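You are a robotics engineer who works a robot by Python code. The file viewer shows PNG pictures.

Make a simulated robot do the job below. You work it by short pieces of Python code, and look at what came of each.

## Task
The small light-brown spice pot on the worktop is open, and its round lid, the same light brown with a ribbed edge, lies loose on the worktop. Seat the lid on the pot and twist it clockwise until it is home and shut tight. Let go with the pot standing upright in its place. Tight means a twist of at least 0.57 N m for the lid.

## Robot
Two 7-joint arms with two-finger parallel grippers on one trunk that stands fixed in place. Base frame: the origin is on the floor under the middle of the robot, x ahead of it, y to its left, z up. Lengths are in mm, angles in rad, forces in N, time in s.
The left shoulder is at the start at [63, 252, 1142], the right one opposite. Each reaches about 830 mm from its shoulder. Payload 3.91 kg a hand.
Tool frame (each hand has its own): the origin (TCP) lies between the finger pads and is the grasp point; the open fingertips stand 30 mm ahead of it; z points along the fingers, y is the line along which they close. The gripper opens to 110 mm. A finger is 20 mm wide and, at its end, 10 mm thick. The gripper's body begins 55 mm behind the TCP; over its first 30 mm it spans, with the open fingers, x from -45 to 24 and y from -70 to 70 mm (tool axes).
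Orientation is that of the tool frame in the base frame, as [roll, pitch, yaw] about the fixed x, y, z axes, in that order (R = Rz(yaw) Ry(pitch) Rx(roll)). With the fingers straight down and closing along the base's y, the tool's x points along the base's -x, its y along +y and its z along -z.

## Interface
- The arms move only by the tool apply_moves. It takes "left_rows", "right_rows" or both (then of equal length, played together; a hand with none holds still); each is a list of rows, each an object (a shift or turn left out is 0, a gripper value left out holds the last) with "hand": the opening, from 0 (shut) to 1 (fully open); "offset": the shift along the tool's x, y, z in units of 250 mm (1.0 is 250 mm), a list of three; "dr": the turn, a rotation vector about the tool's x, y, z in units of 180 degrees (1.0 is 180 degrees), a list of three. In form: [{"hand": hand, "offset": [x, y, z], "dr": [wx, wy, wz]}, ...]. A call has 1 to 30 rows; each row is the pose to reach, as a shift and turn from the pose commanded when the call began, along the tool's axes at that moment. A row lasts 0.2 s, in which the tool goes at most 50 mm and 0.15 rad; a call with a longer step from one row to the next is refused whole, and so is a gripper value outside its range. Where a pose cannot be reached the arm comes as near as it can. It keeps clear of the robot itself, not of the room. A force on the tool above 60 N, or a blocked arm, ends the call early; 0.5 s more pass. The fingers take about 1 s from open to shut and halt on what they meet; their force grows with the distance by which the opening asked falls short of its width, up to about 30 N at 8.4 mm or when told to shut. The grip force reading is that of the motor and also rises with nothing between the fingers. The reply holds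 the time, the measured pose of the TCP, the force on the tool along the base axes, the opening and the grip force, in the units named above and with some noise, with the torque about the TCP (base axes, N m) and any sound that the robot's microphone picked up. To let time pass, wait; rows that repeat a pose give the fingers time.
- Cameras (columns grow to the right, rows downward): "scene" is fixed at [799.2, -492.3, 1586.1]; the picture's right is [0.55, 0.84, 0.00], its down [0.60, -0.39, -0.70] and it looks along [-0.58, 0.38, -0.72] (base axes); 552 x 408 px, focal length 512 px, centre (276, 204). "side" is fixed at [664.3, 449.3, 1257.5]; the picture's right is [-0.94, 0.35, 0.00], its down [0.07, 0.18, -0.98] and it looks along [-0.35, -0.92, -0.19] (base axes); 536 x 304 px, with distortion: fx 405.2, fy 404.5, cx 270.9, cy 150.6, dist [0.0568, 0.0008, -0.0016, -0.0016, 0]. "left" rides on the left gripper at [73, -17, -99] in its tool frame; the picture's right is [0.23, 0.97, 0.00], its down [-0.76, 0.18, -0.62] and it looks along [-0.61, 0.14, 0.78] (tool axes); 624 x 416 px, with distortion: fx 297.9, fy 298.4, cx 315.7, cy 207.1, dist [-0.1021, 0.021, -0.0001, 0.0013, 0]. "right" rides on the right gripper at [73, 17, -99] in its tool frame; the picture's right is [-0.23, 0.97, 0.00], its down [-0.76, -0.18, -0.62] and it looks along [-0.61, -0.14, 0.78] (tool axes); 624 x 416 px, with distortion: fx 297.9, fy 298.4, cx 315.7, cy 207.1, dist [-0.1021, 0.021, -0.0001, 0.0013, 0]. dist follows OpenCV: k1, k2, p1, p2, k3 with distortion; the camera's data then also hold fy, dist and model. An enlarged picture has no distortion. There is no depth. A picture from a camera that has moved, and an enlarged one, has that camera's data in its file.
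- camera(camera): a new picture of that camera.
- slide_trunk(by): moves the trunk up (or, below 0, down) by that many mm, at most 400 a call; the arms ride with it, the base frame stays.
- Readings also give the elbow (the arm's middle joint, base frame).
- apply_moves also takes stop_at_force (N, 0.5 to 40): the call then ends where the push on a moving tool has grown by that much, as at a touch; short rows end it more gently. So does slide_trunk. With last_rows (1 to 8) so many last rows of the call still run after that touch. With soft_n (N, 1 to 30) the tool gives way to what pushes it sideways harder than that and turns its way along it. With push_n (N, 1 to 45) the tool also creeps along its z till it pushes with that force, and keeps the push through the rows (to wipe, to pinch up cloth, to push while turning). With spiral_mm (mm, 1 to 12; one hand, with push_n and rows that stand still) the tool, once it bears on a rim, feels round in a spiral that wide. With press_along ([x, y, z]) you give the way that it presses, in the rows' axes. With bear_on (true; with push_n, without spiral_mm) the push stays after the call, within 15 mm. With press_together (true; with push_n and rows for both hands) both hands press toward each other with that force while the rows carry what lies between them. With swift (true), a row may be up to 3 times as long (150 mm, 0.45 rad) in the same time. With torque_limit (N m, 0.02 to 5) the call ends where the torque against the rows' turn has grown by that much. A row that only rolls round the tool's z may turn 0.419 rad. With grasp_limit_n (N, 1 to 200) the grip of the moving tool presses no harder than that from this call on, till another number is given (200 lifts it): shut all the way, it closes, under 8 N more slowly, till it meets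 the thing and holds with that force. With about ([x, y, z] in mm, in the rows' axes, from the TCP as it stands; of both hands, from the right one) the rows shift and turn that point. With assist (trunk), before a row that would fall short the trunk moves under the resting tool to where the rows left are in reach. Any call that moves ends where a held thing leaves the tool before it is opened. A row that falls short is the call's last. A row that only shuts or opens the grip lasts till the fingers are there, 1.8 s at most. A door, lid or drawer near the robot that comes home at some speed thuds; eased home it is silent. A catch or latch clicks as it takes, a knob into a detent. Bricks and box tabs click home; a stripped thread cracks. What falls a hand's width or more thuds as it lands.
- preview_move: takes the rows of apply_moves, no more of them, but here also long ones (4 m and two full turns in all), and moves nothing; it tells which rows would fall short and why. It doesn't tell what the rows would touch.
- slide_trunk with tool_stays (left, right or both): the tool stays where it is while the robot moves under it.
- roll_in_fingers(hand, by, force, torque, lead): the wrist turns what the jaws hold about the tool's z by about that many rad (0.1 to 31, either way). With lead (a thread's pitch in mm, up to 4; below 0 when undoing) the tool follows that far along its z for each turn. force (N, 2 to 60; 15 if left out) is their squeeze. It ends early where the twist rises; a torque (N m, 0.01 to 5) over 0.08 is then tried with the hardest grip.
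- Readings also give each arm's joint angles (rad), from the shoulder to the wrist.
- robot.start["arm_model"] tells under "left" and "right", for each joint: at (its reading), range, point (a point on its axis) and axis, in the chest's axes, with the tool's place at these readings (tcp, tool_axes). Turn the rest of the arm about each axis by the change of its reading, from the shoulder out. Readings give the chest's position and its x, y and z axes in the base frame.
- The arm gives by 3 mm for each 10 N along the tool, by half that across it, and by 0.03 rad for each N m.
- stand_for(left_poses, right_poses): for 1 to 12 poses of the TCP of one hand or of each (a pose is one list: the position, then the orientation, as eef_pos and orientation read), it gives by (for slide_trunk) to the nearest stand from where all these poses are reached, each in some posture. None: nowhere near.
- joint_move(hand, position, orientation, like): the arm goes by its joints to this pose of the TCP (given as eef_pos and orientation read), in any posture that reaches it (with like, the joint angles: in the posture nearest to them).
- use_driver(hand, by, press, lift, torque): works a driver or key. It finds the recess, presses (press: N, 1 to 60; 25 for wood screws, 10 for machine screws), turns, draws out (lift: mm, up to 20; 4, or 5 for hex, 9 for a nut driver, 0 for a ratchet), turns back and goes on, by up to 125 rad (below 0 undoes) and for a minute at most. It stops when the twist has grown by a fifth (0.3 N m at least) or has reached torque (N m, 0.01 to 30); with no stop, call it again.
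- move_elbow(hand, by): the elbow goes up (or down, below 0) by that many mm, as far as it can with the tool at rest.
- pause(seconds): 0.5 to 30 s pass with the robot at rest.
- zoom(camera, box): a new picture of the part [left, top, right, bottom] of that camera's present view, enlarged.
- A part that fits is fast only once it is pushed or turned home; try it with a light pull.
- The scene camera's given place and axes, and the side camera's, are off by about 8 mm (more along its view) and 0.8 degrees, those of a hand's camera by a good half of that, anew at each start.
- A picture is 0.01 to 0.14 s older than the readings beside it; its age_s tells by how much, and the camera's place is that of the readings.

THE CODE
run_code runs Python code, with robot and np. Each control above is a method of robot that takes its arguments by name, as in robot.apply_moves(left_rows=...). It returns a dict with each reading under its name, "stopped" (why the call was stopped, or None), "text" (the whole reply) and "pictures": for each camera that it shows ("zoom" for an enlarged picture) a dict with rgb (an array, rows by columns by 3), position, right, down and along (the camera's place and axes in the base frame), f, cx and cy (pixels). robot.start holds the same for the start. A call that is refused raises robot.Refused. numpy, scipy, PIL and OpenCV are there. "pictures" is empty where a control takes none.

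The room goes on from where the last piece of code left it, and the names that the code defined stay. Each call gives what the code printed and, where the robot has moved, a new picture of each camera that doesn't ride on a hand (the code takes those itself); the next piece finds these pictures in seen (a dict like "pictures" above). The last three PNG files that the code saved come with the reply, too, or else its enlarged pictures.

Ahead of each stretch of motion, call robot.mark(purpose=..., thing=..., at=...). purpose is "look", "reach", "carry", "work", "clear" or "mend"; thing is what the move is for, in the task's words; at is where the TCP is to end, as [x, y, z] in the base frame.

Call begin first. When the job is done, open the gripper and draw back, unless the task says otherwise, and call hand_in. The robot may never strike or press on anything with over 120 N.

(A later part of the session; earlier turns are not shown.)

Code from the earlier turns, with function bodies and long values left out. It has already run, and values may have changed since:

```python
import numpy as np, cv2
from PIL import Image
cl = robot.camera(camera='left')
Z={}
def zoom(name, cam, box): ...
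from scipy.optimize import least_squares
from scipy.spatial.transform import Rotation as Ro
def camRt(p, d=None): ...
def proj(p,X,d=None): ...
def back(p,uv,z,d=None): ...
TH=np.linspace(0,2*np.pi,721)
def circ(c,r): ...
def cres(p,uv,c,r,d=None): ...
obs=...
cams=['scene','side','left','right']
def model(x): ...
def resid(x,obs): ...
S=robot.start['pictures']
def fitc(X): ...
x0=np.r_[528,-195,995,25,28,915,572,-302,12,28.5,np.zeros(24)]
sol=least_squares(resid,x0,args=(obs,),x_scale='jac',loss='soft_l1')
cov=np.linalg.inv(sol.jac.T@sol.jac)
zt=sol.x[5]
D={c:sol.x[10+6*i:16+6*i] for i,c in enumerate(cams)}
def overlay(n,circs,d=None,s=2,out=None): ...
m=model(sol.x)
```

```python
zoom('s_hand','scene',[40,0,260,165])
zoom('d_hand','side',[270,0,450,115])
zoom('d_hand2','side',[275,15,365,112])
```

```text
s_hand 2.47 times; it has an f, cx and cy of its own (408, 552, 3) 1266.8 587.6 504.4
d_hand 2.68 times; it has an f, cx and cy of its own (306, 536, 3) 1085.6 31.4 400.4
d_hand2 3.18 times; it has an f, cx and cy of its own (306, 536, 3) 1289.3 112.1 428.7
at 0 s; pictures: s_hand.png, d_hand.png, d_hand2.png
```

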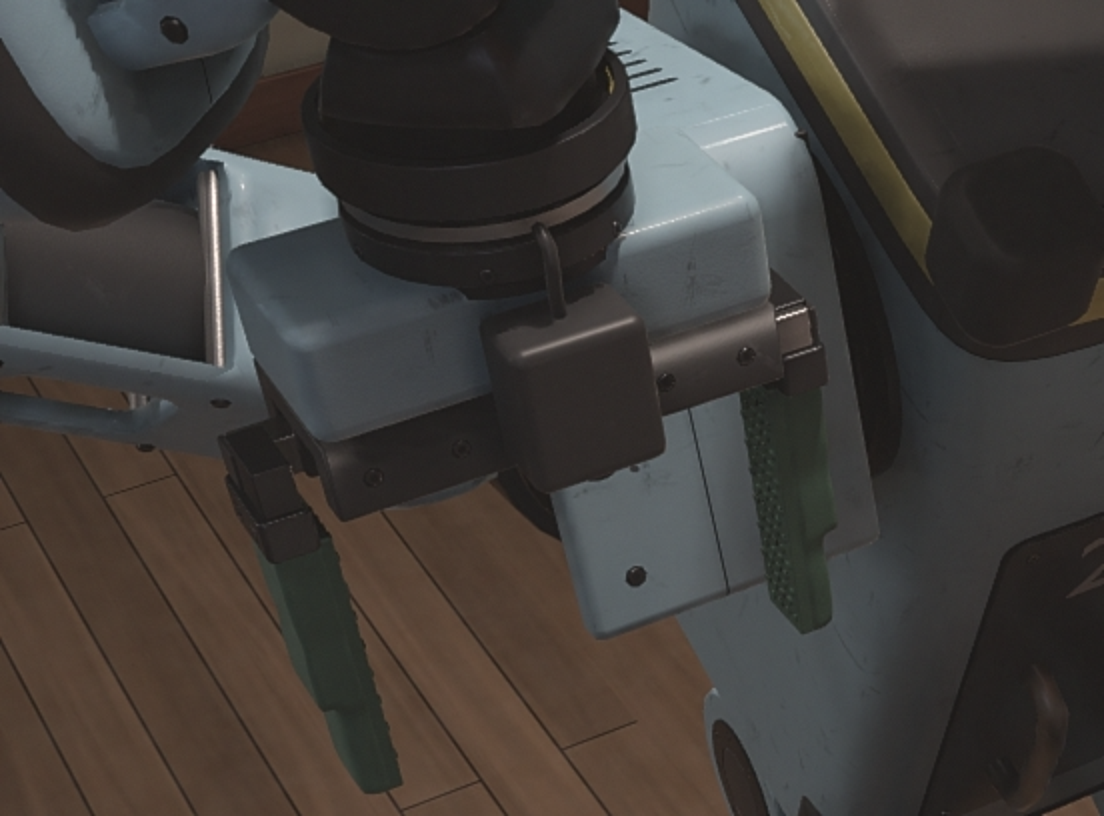

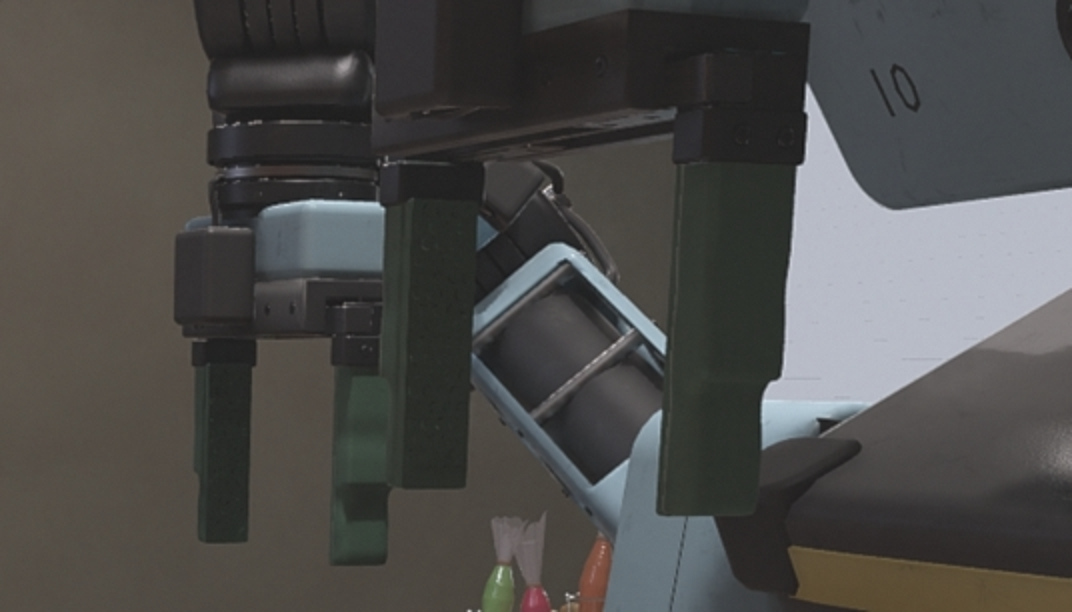

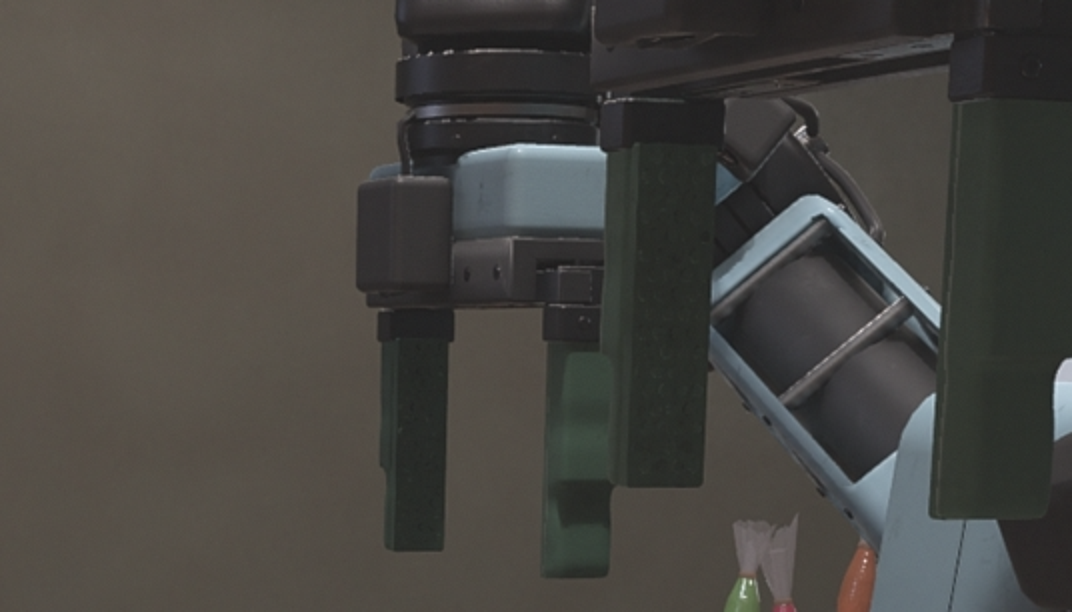

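```python
from scipy.spatial.transform import Slerp
def Rof(o): return Ro.from_euler('xyz',o).as_matrix()
def rpy(R): return Ro.from_matrix(R).as_euler('xyz')
def Rdown(yaw): return Ro.from_euler('z',yaw).as_matrix()@np.diag([-1.,1,-1])
def Rside(az,p):
    z=np.array([np.cos(az)*np.cos(p),np.sin(az)*np.cos(p),-np.sin(p)])
    x=np.array([np.cos(az)*np.sin(p),np.sin(az)*np.sin(p),np.cos(p)])
    return np.c_[x,np.cross(z,x),z]
st=robot.start
CMD={h:[np.array(st[h+'_eef_pos'],float),Rof(st[h+'_orientation'])] for h in('left','right')}
def rows(h,poses):
    p0,R0=CMD[h]; out=[]
    for p,R,g in poses:
        r={'offset':(R0.T@(np.array(p)-p0)/250).tolist(),'dr':(Ro.from_matrix(R0.T@R).as_rotvec()/np.pi).tolist()}
        if g is not None: r['hand']=float(g)
        out.append(r)
    return out
def bez(P,s):
    P=[np.array(p,float) for p in P]
    while len(P)>1: P=[a*(1-s)+b*s for a,b in zip(P[:-1],P[1:])]
    return P[0]
def ease(n,a=0.2):
    t=(np.arange(n)+.5)/n; v=np.minimum(1,np.minimum(t,1-t)/a+.15); return np.cumsum(v)/v.sum()
def path(h,ctrl,R1,n,g0=None,g1=None):
    p0,R0=CMD[h]; sl=Slerp([0,1],Ro.from_matrix([R0,R1])); out=[]
    for s in np.clip(ease(n),0,1):
        out.append((bez([p0]+list(ctrl),s),sl(s).as_matrix(),None if g1 is None else g0+(g1-g0)*s))
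    return out
def steps(h,P):
    p,R=CMD[h]; o=[]
    for q,Q,g in P:
        o.append((np.linalg.norm(q-p),Ro.from_matrix(R.T@Q).magnitude())); p,R=q,Q
    return np.max(o,0)
AM=st['arm_model']
def fk(h,q,r=st):
    a=AM[h]; R=np.eye(3); t=np.zeros(3); pts=[]
    for i in range(7):
        p=np.array(a['point'][i]); ax=np.array(a['axis'][i]); ax/=np.linalg.norm(ax)
        pts.append(R@p+t)
        Q=Ro.from_rotvec(ax*(q[i]-a['at'][i])).as_matrix()
        t=t+R@(p-Q@p); R=R@Q
    C=np.array(r['chest axes']).T; c=np.array(r['chest position'])
    return C@(R@np.array(a['tcp'])+t)+c, C@R@np.array(a['tool_axes']).T, np.array(pts)@C.T+c
def track(h,P,q,r=st):
    q=np.array(q,float); out=[]; rg=np.array(AM[h]['range'])
    for p,R,g in P:
        q0=q.copy()
        def f(q):
            a,B,_=fk(h,q,r); return np.r_[(a-p)/100,Ro.from_matrix(B.T@R).as_rotvec()*3,(q-q0)*.03]
        q=least_squares(f,np.clip(q,rg[:,0]+1e-3,rg[:,1]-1e-3),bounds=(rg[:,0],rg[:,1])).x; out.append(q)
    return np.array(out)
print(fk('left',st['left_joint angles'])[:2])
pot=np.array([523.6,-192.4]); lid=np.array([568.3,-297.6])
RL=Rside(np.radians(-55),np.radians(9))
gl=np.r_[pot,963]-14*RL[:,2]
preL=gl-70*RL[:,2]+[0,0,15]
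print(gl,preL)
N=22
PL=path('left',[preL-70*RL[:,2]+[0,0,70],preL],RL,N,1,1)
print(steps('left',PL))
ql=track('left',PL+[(gl,RL,1)],st['left_joint angles']); print(ql[::3],ql[-1]); print(fk('left',ql[-1])[2])
for yaw in (0,0.5,1.0):
    PR=path('right',[np.r_[lid-[40,5],1170],np.r_[lid,1030]],Rdown(yaw),N,1,.75)
    qr=track('right',PR+[(np.r_[lid,952],Rdown(yaw),1),(np.r_[pot,1025],Rdown(yaw),1)],st['right_joint angles']); print(yaw,qr[-3:]); print(fk('right',qr[-1])[2][3])
r=robot.preview_move(left_rows=rows('left',PL+[(gl,RL,1)]),right_rows=rows('right',PR+[(np.r_[lid,952],Rdown(yaw),.75)])); print(r)
print(robot.stand_for(left_poses=[list(gl)+list(rpy(RL))],right_poses=[list(np.r_[lid,952])+list(rpy(Rdown(1))),list(np.r_[pot,1025])+list(rpy(Rdown(1)))])['text'])
```

```text
(array([ 365.556,   -6.233, 1251.321]), array([[-1.   , -0.001, -0.001],
       [-0.001,  1.   , -0.   ],
       [ 0.001, -0.   , -1.   ]]))
[ 515.669 -181.073  965.19 ] [ 476.013 -124.438  991.14 ]
[19.786  0.129]
[[ 2.491  0.144 -1.188  1.564 -1.062  1.957 -1.497]
 [ 2.374  0.212 -1.202  1.64  -1.095  1.76  -1.322]
 [ 2.207  0.31  -1.22   1.757 -1.189  1.466 -1.089]
 [ 2.041  0.397 -1.248  1.874 -1.352  1.155 -0.834]
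 [ 1.874  0.45  -1.286  1.97  -1.64   0.857 -0.488]
 [ 1.614  0.424 -1.229  2.026 -2.144  0.724 -0.023]
 [ 1.261  0.287 -1.071  2.023 -2.658  0.752  0.305]
 [ 1.045  0.154 -0.949  1.997 -2.862  0.772  0.332]] [ 1.076 -0.012 -0.951  1.698 -2.862  0.637  0.241]
[[  62.528  182.3   1142.434]
 [  62.528  252.3   1142.434]
 [ 120.26   251.091 1061.047]
 [ 269.056  223.786  881.338]
 [ 326.49   141.038  902.023]
 [ 408.068  -27.32   994.876]
 [ 439.234  -71.82   986.254]]
0 [[-0.422  2.553  0.666  1.478 -0.93   1.226 -2.63 ]
 [-0.548  2.558  0.629  1.508 -0.995  1.069 -2.595]
 [-0.545  2.566  0.988  1.688 -1.118  1.296 -2.233]]
[ 318.375 -411.952 1285.589]
0.5 [[-0.668  2.396  1.114  1.478 -1.236  1.463 -3.002]
 [-0.788  2.391  1.069  1.508 -1.311  1.317 -2.977]
 [-0.648  2.518  1.141  1.688 -1.213  1.393 -2.69 ]]
[ 324.109 -423.776 1259.039]
1.0 [[-1.008  2.316  1.646  1.766 -1.571  1.709 -3.002]
 [-0.823  2.342  1.148  1.796 -1.572  1.321 -3.002]
 [-1.135  2.481  1.819  1.753 -1.567  1.806 -3.002]]
[ 343.116 -433.083 1143.234]
{'stopped': None, 'text': 'right hand would fall short: row 15, 16, 17, 18, 19, 20, 21, 22, 23 (row 15: joint 6, 7 at its end (1 is at the shoulder); short by 13.0 mm and 0.035 rad; another posture of the arm reaches the last pose; with assist the robot looks for a place from which the rows are in reach)', 'right hand would fall short': 'row 15, 16, 17, 18, 19, 20, 21, 22, 23 (row 15: joint 6, 7 at its end (1 is at the shoulder); short by 13.0 mm and 0.035 rad; another posture of the arm reaches the last pose; with assist the robot looks for a place from which the rows are in reach)', 'pictures': {}}
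by: 0.0
at 0 s; pictures: scene, side
```

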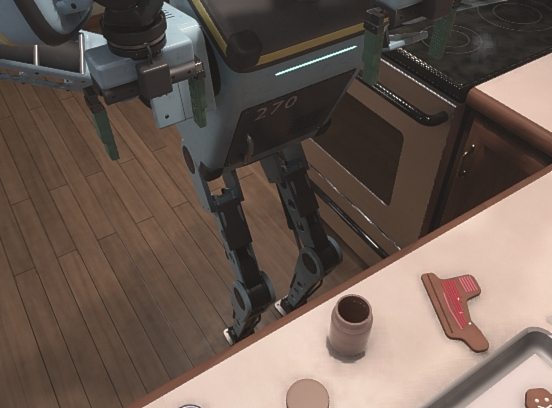

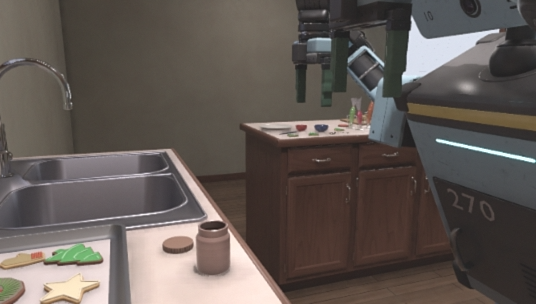

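```python
rng=np.random.default_rng(0)
def clear_edge(pts):
    d=[]
    for a,b in zip(pts[1:-1],pts[2:]):
        for s in np.linspace(0,1,11):
            p=a+(b-a)*s; d.append(np.hypot(max(0,424-p[0]),max(0,p[2]-920)))
    return min(d)
for az in (-40,-48,-55):
    RL=Rside(np.radians(az),np.radians(9)); gl=np.r_[pot,963]-14*RL[:,2]
    rg=np.array(AM['left']['range']); res=[]
    for i in range(40):
        q=track('left',[(gl,RL,1)]*2,rng.uniform(rg[:,0],rg[:,1]))[-1]; a,B,pts=fk('left',q)
        if np.linalg.norm(a-gl)<1 and Ro.from_matrix(B.T@RL).magnitude()<.01: res.append(np.r_[clear_edge(pts),pts[3],q])
    res=np.array(res); res=res[np.argsort(res[:,0])]; print(az); print(res[[0,1,len(res)//2,-1]])
    preL=gl-65*RL[:,2]+[0,0,25]
    PL=path('left',[preL-55*RL[:,2]+[0,0,70],preL],RL,22,1,1)
    PR=path('right',[np.r_[lid-[30,4],1160],np.r_[lid,1015]],Rdown(0.2),22,1,.75)
    print(steps('left',PL),steps('right',PR))
    r=robot.preview_move(left_rows=rows('left',PL+[(gl,RL,1)]*4),right_rows=rows('right',PR+[(np.r_[lid,952],Rdown(.2),.75),(np.r_[lid,1045],Rdown(.2),.75),(np.r_[pot,1045],Rdown(.55),.75),(np.r_[pot,1020],Rdown(.55),.75)])); print(r['text'])
```

```text
-40
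[[  67.523  257.939  199.606  876.585    1.046   -0.081   -1.032    1.718   -0.228   -0.813   -2.484]
 [  67.523  214.296  166.046  857.54     0.889   -0.193   -0.873    1.718   -0.192   -0.77    -2.768]
 [  67.523  180.263  135.303  852.454    0.775   -0.297   -0.758    1.718   -0.151   -0.742   -3.002]
 [  67.523  341.797  105.34  1252.196    2.484   -0.401   -2.481    1.718    0.019   -1.093   -0.441]]
[20.108  0.139] [25.441  0.011]
left hand would fall short: row 18, 19, 20, 21, 22, 23, 24, 25, 26 (row 18: joint 5 at its end (1 is at the shoulder); short by 4.0 mm and 0.052 rad; another posture of the arm reaches the last pose; with assist the robot looks for a place from which the rows are in reach)
-48
[[  63.501  339.588  259.554  955.825    1.42     0.11    -1.374    1.718   -0.135   -0.733   -2.037]
 [  66.24   156.959  107.13   856.696    0.695   -0.401   -0.581    1.718    0.191   -0.768    2.787]
 [  66.241  391.827  252.273 1085.871    1.886    0.086   -1.869    1.718   -0.238   -0.831   -1.332]
 [  66.241  384.68   260.234 1054.158    1.779    0.112   -1.755    1.718   -0.224   -0.804   -1.49 ]]
[19.944  0.133] [25.441  0.011]
left hand would fall short: row 21, 22, 23, 24, 25, 26 (row 21: joint 5 at its end (1 is at the shoulder); short by 8.0 mm and 0.105 rad; another posture of the arm reaches the last pose; with assist the robot looks for a place from which the rows are in reach)
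-55
[[  58.498  334.964  269.127  949.734    1.391    0.137   -1.309    1.698    0.04    -0.574   -2.242]
 [  59.089  301.353  249.207  908.786    1.216    0.071   -1.112    1.698    0.179   -0.597   -2.604]
 [  66.241  166.471  108.712  859.209    0.724   -0.401   -0.514    1.698    0.412   -0.839    2.593]
 [  66.241  351.702  128.606 1255.192    2.483   -0.331   -2.566    1.698   -0.388   -0.961   -0.232]]
[19.993  0.129] [25.441  0.011]
every row is in reach
at 0 s; pictures: scene, side
```

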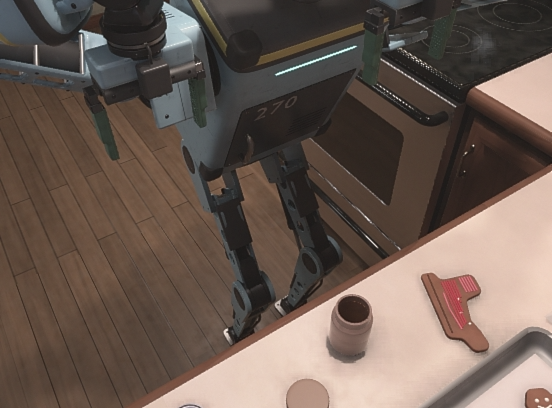

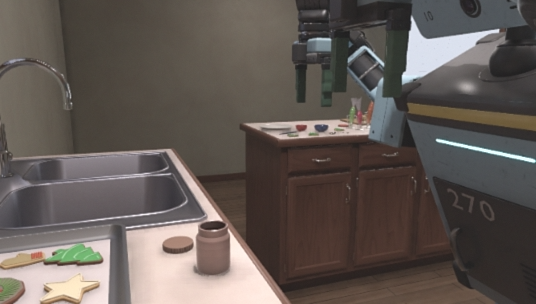

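```python
RL=Rside(np.radians(-50),np.radians(9)); gl=np.r_[pot,963]-14*RL[:,2]
preL=gl-65*RL[:,2]+[0,0,20]
qs=track('left',[(preL,RL,1)]*3+[(gl,RL,1)],[1.85,0.2,-1.7,2.0,-0.25,-0.85,-1.4]); print(qs[-2:]); qpre=qs[-2]
q0=np.array(st['left_joint angles'])
for s in np.linspace(0,1,9):
    a,B,pts=fk('left',q0+(qpre-q0)*s); 
    u=(preL-CMD['left'][0]); u/=np.linalg.norm(u); v=a-CMD['left'][0]
    print(a,B[:,2],'elbow',pts[3],'wrist',pts[5], np.linalg.norm(v-u*(u@v)))
print(preL,rpy(RL))
```

```text
[[ 1.876  0.267 -1.796  2.006 -0.188 -0.892 -1.473]
 [ 1.815  0.118 -1.79   1.714 -0.239 -0.761 -1.437]]
[ 365.556   -6.233 1251.321] [-0.001 -0.    -1.   ] elbow [ 353.72   270.55  1305.259] wrist [ 365.774   -6.238 1441.304] 0.5032979494283479
[ 350.129  -62.029 1210.645] [-0.194 -0.262 -0.945] elbow [ 366.251  275.161 1279.792] wrist [ 387.001  -12.295 1390.256] 47.93041588325243
[ 334.392 -111.647 1187.3  ] [-0.357 -0.503 -0.787] elbow [ 376.508  279.935 1253.297] wrist [ 402.207  -16.08  1336.836] 93.15393185596746
[ 329.02  -152.581 1176.468] [-0.431 -0.711 -0.556] elbow [ 384.39   284.872 1225.99 ] wrist [ 410.913  -17.491 1281.999] 126.82580954498677
[ 340.707 -182.36  1168.683] [-0.379 -0.873 -0.306] elbow [ 389.819  289.972 1198.099] wrist [ 412.803  -16.478 1226.799] 143.462182830267
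[ 369.724 -198.128 1152.685] [-0.2   -0.974 -0.104] elbow [ 392.743  295.234 1169.864] wrist [ 407.756  -13.038 1172.36 ] 140.41990495374174
[ 409.453 -196.707 1119.359] [ 0.072 -0.997 -0.003] elbow [ 393.131  300.656 1141.526] wrist [ 395.853   -7.217 1119.834] 116.28546667954068
[ 448.293 -175.289 1065.417] [ 0.374 -0.927 -0.026] elbow [ 390.981  306.233 1113.334] wrist [ 377.389    0.893 1070.359] 69.64870360799945
[ 473.445 -132.628  995.358] [ 0.635 -0.757 -0.156] elbow [ 386.318  311.961 1085.534] wrist [ 352.868   11.157 1025.02 ] 5.189485345217387e-10
[ 473.445 -132.628  995.358] [-3.142 -1.414 -0.873]
at 0 s; pictures: none, as the robot has not moved
```

```python
def leftpath(n,qpre,q5mid=0):
    out=[]; q=q0.copy(); Q=[]
    for s in np.clip(ease(n,.15),0,1):
        qr=q0+(qpre-q0)*s; b=4*s*(1-s)*q5mid; qr[4]+=b; qr[6]-=b*np.cos(qr[5])
        p=bez([CMD['left'][0],preL-55*RL[:,2]+[0,0,70],preL],s)
        f=lambda x: np.r_[(fk('left',np.r_[x,qr[4:]])[0]-p)/100,(x-qr[:4])*.05]
        q=np.r_[least_squares(f,q[:4]).x,qr[4:]]; Q.append(q)
        out.append((p,Ro.from_matrix(fk('left',q)[1]).as_matrix(),1))
    out[-1]=(preL,RL,1)
    return out,np.array(Q)
R40=Rside(np.radians(-35),np.radians(9))
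for b in (0,.3,.6,.9):
    PL,Q=leftpath(27,qpre,b); print(b,steps('left',PL))
    r=robot.preview_move(left_rows=rows('left',PL+[(gl,RL,1),(gl,R40,1)])); print(r['text'])
```

```text
0 [16.519  0.121]
every row is in reach
0.3 [16.519  0.162]
every row is in reach
0.6 [16.519  0.207]
every row is in reach
0.9 [16.519  0.254]
every row is in reach
at 0 s; pictures: scene, side
```

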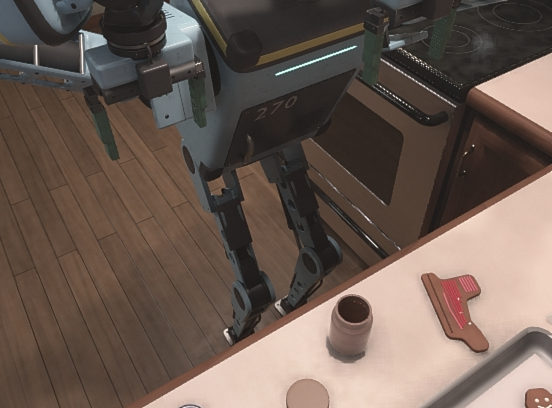

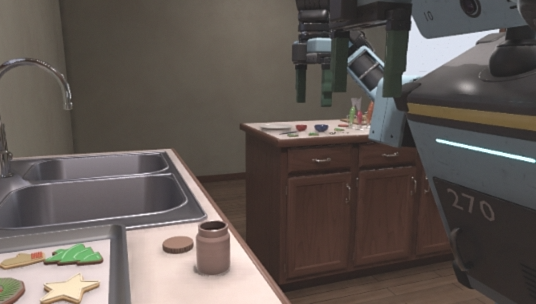

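```python
N=24
PL,Q=leftpath(N,qpre,0)
RR=Rdown(0.2)
PR=path('right',[np.r_[lid-[30,4],1160],np.r_[lid,1010]],RR,N,1,.75)
corn=np.array([[x,y,z] for x in(-45,30) for y in(-70,70) for z in(-55,-105)]+[[x,y,30] for x in(-10,10) for y in(-65,65)])
lows=[(corn@R.T+p)[:,2].min() for p,R,g in PL]; wr=[(p-190*R[:,2])[2] for p,R,g in PL]
print(steps('left',PL),min(lows),min(wr))
pv=robot.preview_move(left_rows=rows('left',PL+[(gl,RL,1),(gl,R40,1)]),right_rows=rows('right',PR+PR[-1:]*2)); print(pv['text'])
LOG=[]
def go(left=None,right=None,show=True,**kw):
    a={}
    if left is not None: a['left_rows']=rows('left',left)
    if right is not None: a['right_rows']=rows('right',right)
    r=robot.apply_moves(**a,**kw); LOG.append(r)
    for h,P in(('left',left),('right',right)):
        if P is not None:
            if r['stopped'] or 'push_n' in kw or 'soft_n' in kw: CMD[h]=[np.array(r[h+'_eef_pos'],float),Rof(r[h+'_orientation'])]
            else: CMD[h]=[np.array(P[-1][0],float),P[-1][1]]
    if show: print(r['stopped']); print(r['text'])
    return r
def snap(*names):
    out={}
    for n in names:
        p=robot.camera(camera=n)['pictures'][n]; out[n]=p
        im=Image.fromarray(p['rgb']); im.resize((im.width*2,im.height*2),Image.BICUBIC).save(n+'_now.png')
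    return out
if pv['text'].startswith('every') and min(lows)>945 and min(wr)>1000:
    robot.mark(purpose='reach',thing='lid (right hand) and spice pot (left hand)',at=[float(lid[0]),float(lid[1]),1010.])
    r=go(PL,PR)
    C1=snap('left','right')
```

```text
[18.437  0.136] 959.5162429886097 1025.0808710958222
left hand would fall short: row 24, 25, 26 (row 24: the arm would meet the robot's body; short by 4.0 mm and 0.035 rad; another posture of the arm reaches the last pose; with assist the robot looks for a place from which the rows are in reach)
at 0 s; pictures: scene, side
```

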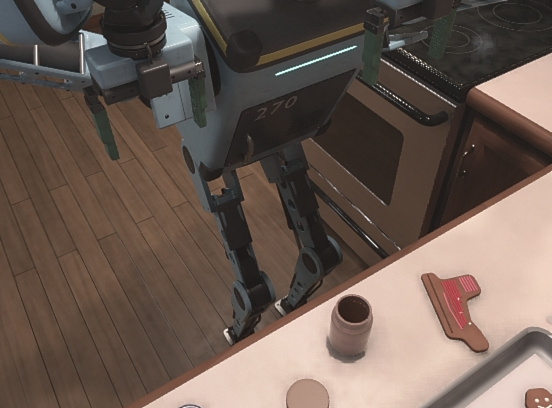

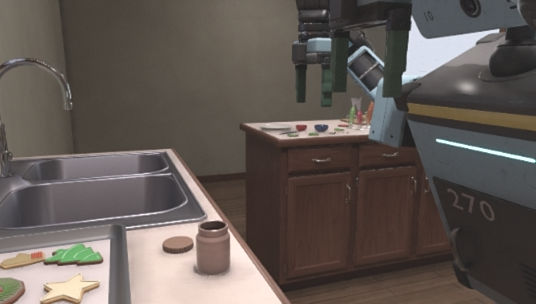

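```python
for N in (24,26,28):
    for b in (-.15,0,.15,.3):
        PL,Q=leftpath(N,qpre,b)
        PR=path('right',[np.r_[lid-[30,4],1160],np.r_[lid,1010]],RR,N,1,.75)
        a=robot.preview_move(left_rows=rows('left',PL+[(gl,RL,1),(gl,R40,1)]))['text']
        c=robot.preview_move(left_rows=rows('left',PL+[(gl,RL,1),(gl,R40,1)]),right_rows=rows('right',PR+PR[-1:]*2))['text']
        print(N,b,steps('left',PL),'|',a[:120],'|',c[:120])
```

```text
24 -0.15 [18.437  0.143] | every row is in reach | left hand would fall short: row 24, 25, 26 (row 24: the arm would meet the robot's body; short by 3.0 mm and 0.035 rad; 
24 0 [18.437  0.136] | every row is in reach | left hand would fall short: row 24, 25, 26 (row 24: the arm would meet the robot's body; short by 4.0 mm and 0.035 rad; 
24 0.15 [18.437  0.156] | every row is in reach | left hand would fall short: row 24, 25, 26 (row 24: the arm would meet the robot's body; short by 4.0 mm and 0.035 rad; 
24 0.3 [18.437  0.178] | every row is in reach | every row is in reach
26 -0.15 [17.119  0.132] | every row is in reach | left hand would fall short: row 27, 28 (row 27: the arm would meet the robot's body; short by 70.0 mm and 0.035 rad; ano
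26 0 [17.119  0.126] | every row is in reach | every row is in reach
26 0.15 [17.119  0.145] | every row is in reach | every row is in reach
26 0.3 [17.119  0.167] | every row is in reach | every row is in reach
28 -0.15 [15.712  0.122] | every row is in reach | left hand would fall short: row 28, 29, 30 (row 28: the arm would meet the robot's body; short by 3.0 mm and 0.035 rad; 
28 0 [15.712  0.117] | every row is in reach | every row is in reach
28 0.15 [15.712  0.134] | every row is in reach | every row is in reach
28 0.3 [15.712  0.154] | every row is in reach | every row is in reach
at 0 s; pictures: scene, side
```

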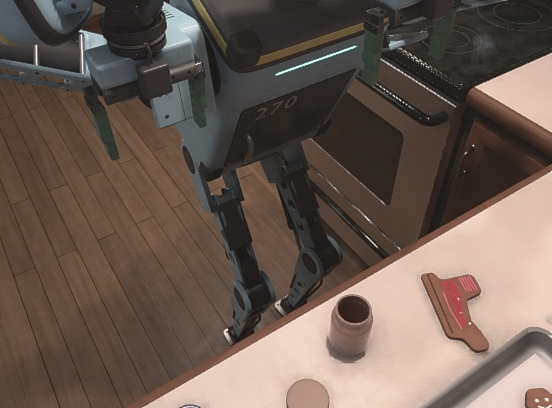

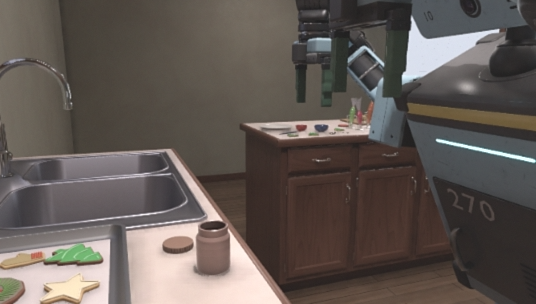

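```python
N=28
PL,Q=leftpath(N,qpre,0.22)
PR=path('right',[np.r_[lid-[30,4],1160],np.r_[lid,1010]],RR,N,1,.75)
lows=[(corn@R.T+p)[:,2].min() for p,R,g in PL]; wr=[(p-190*R[:,2])[2] for p,R,g in PL]
print(steps('left',PL),min(lows),min(wr))
pv=robot.preview_move(left_rows=rows('left',PL+[(gl,RL,1)]),right_rows=rows('right',PR+[(np.r_[lid,952],RR,.75)])); print(pv['text'])
if pv['text'].startswith('every') and min(lows)>945 and min(wr)>1000:
    robot.mark(purpose='reach',thing='lid (right hand) and spice pot (left hand)',at=[float(lid[0]),float(lid[1]),1010.])
    r=go(PL,PR)
    C1=snap('left','right')
```

```text
[15.712  0.143] 959.5162429886097 1025.0808710958222
every row is in reach
None
clock: 6.1
left_eef_pos: [473.9, -133.1, 996.0]
left_orientation: [-3.119, -1.417, -0.898]
left_ft_force: [-0.4, -0.5, 0.2]
left_wrist_torque: [0.01, -0.01, 0.01]
left_width: 110.1
left_finger_force: 0.1
left_joint angles: [2.244, 0.115, -2.152, 2.007, -0.258, -0.983, -0.963]
left_elbow: [394.4, 264.7, 1195.9]
right_eef_pos: [567.9, -298.9, 1010.8]
right_orientation: [-3.141, 0.002, -2.946]
right_ft_force: [0.6, -0.2, -0.8]
right_wrist_torque: [0.0, 0.0, 0.01]
right_width: 82.0
right_finger_force: 0.1
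right_joint angles: [-0.623, 2.421, 0.981, 1.494, -1.183, 1.363, -2.714]
right_elbow: [304.6, -452.6, 1256.2]
left joints allow a turn about the tool's z of: [1.047, -4.712]
right joints allow a turn about the tool's z of: [5.76, -0.349]
trunk travel left (down, up): [-405.0, 109.0]
chest position: [44.7, 0.8, 1151.1]
chest axes: [[0.8968, 0.0, -0.4424], [0.0, 1.0, 0.0], [0.4424, 0.0, 0.8968]]
at 6 s; pictures: scene, side, left_now.png, right_now.png
```

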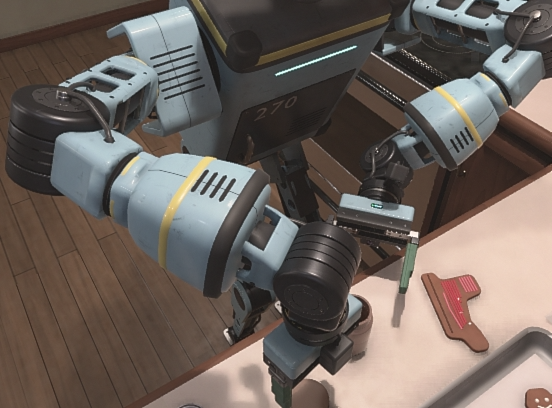

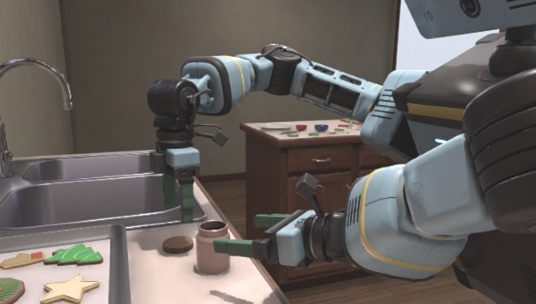

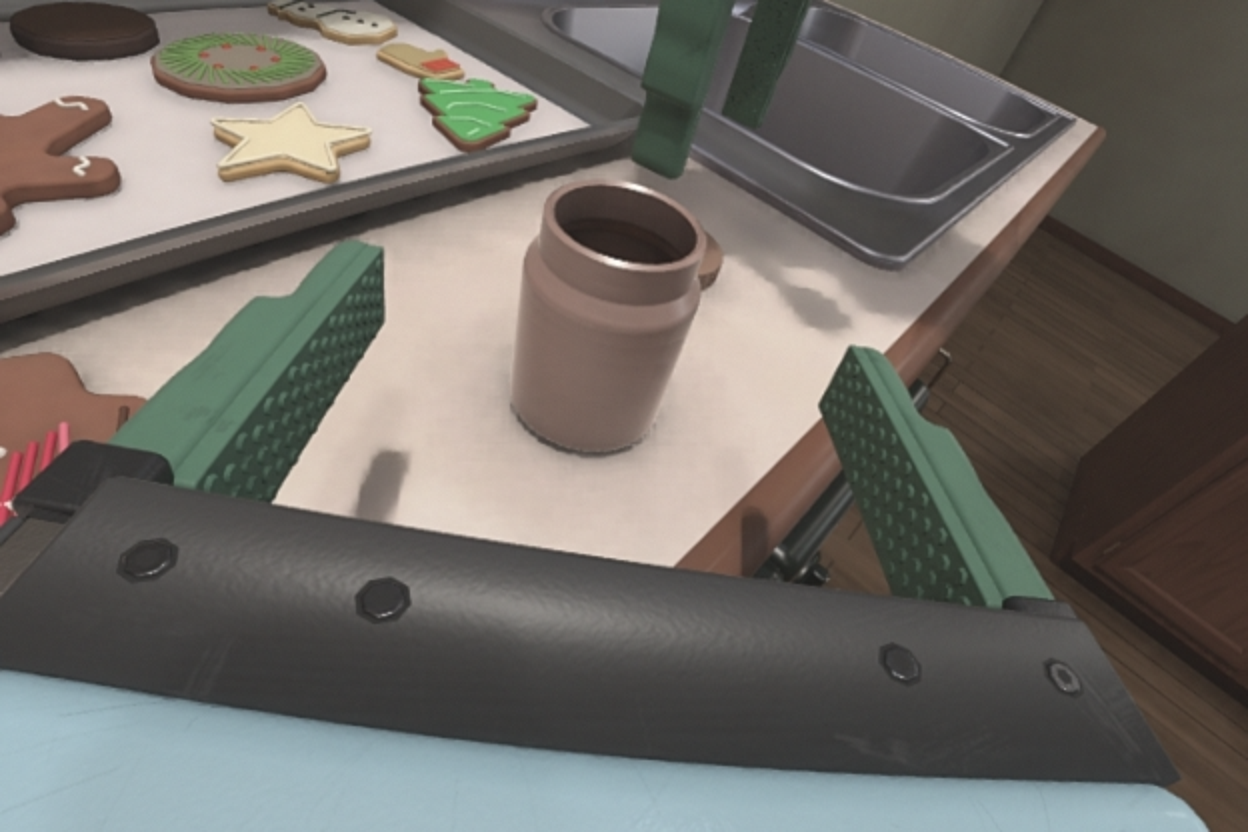

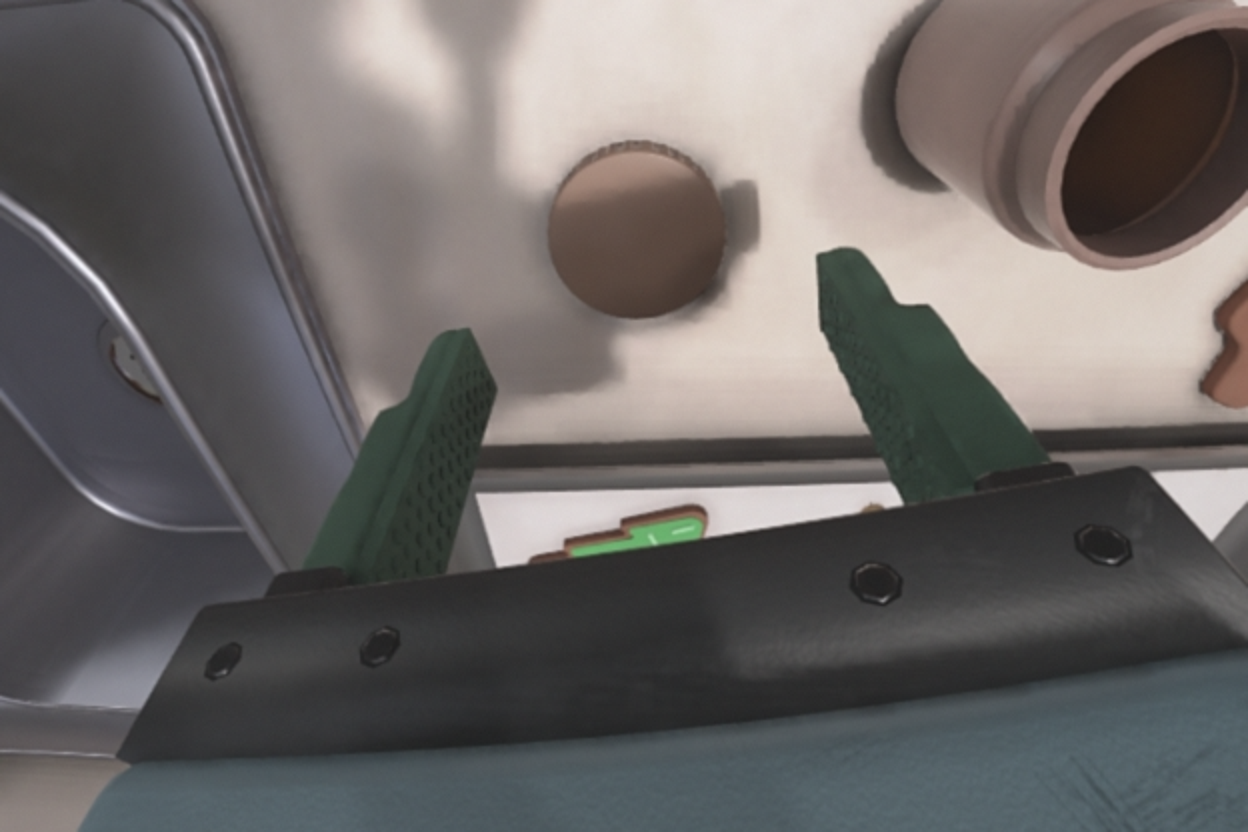

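```python
r1=r
zoom('l1','left',[180,60,440,240])
zoom('r1','right',[205,50,445,210])
zoom('r1p','right',[414,0,624,140])
```

```text
l1 2.21 times; it has an f, cx and cy of its own (414, 624, 3) 657.0 326.4 339.5
r1 2.48 times; it has an f, cx and cy of its own (414, 624, 3) 737.4 287.9 406.5
r1p 2.49 times; it has an f, cx and cy of its own (414, 624, 3) 742.8 -246.4 583.3
at 6 s; pictures: l1.png, r1.png, r1p.png
```

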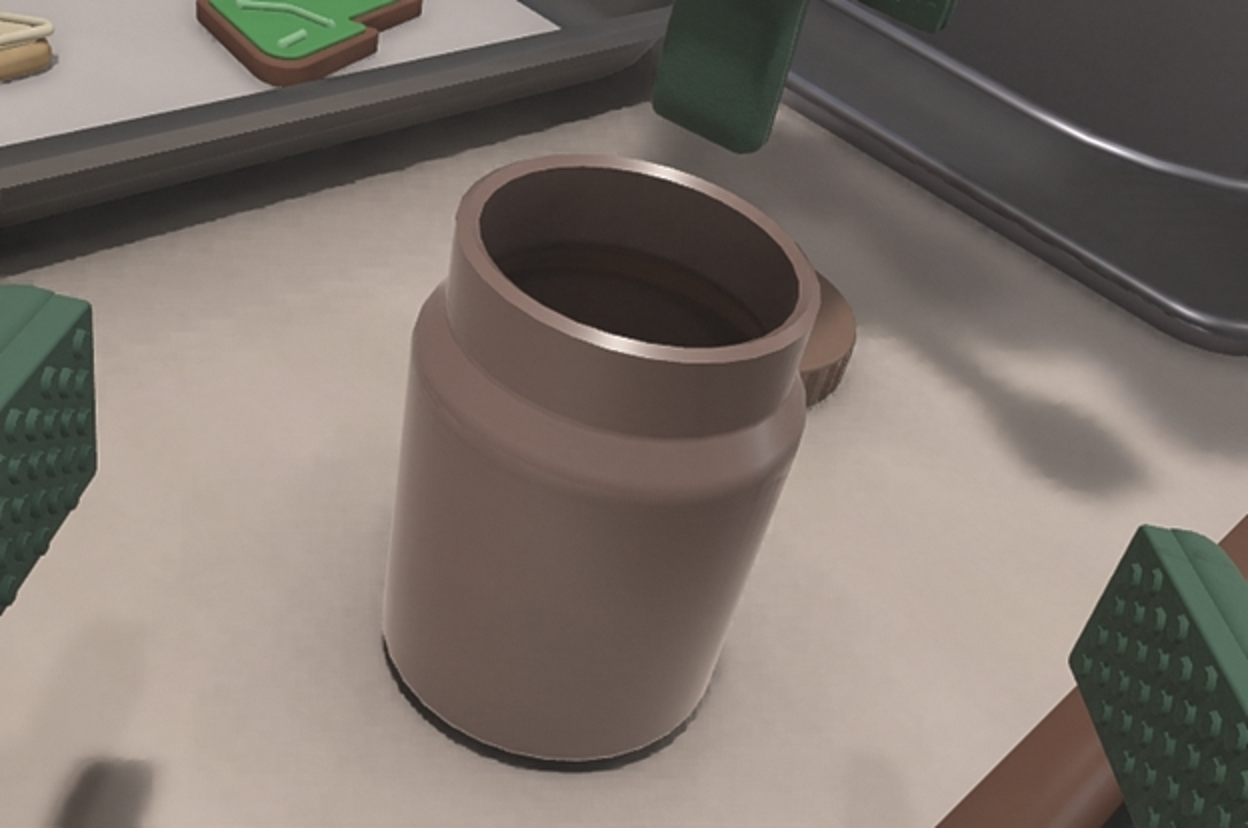

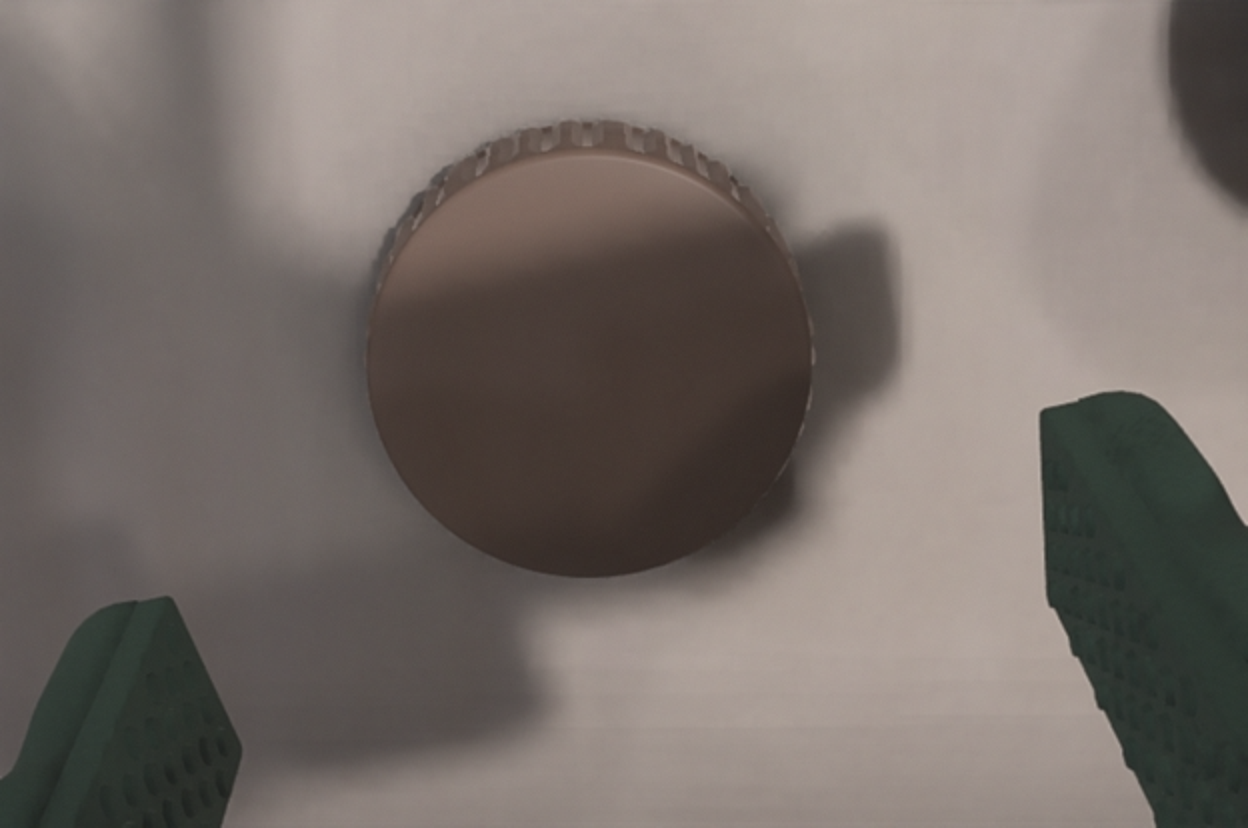

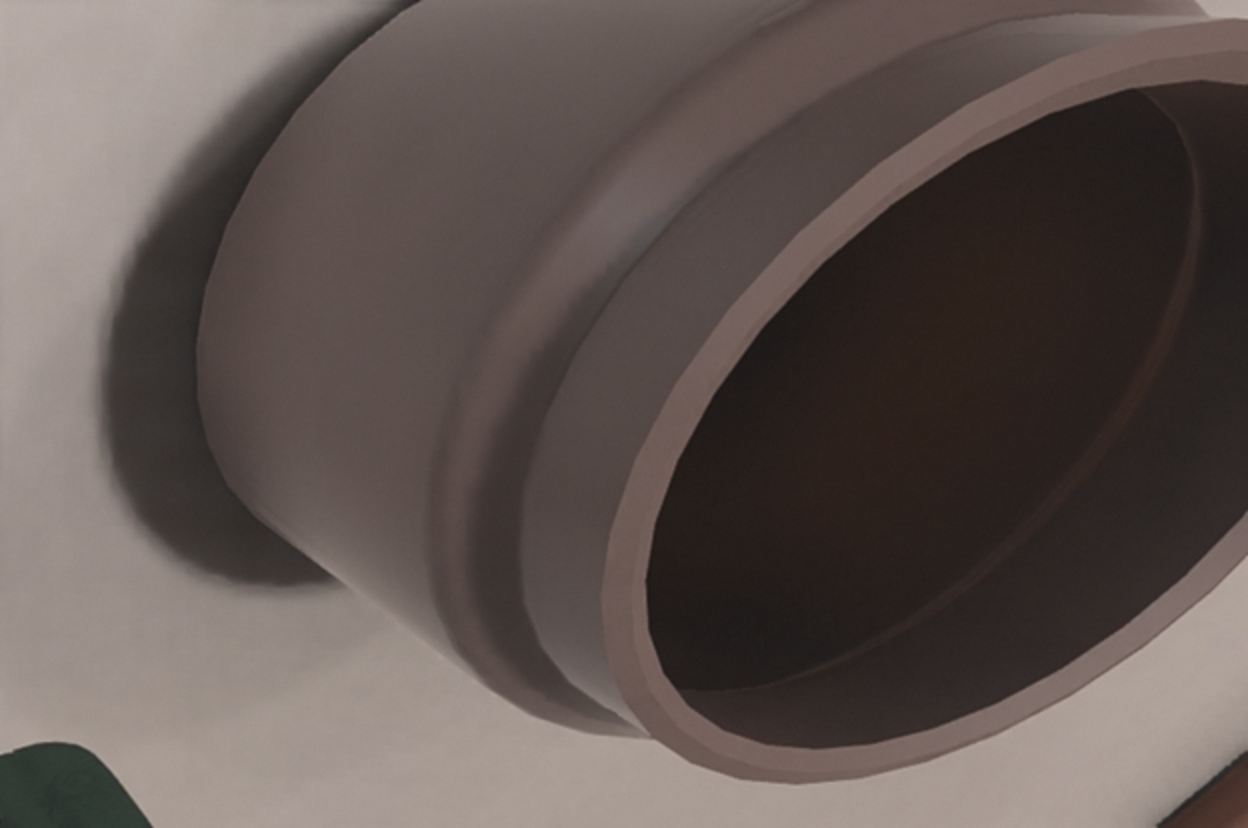

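```python
zoom('d1','side',[130,110,400,290])
zoom('d1b','side',[150,190,310,280])
zoom('l1f','left',[260,0,420,107])
```

```text
d1 1.71 times; it has an f, cx and cy of its own (306, 536, 3) 691.1 277.4 69.2
d1b 3.37 times; it has an f, cx and cy of its own (306, 536, 3) 1364.8 404.3 -130.4
l1f 3.49 times; it has an f, cx and cy of its own (414, 624, 3) 1041.0 222.0 767.2
at 6 s; pictures: d1.png, d1b.png, l1f.png
```

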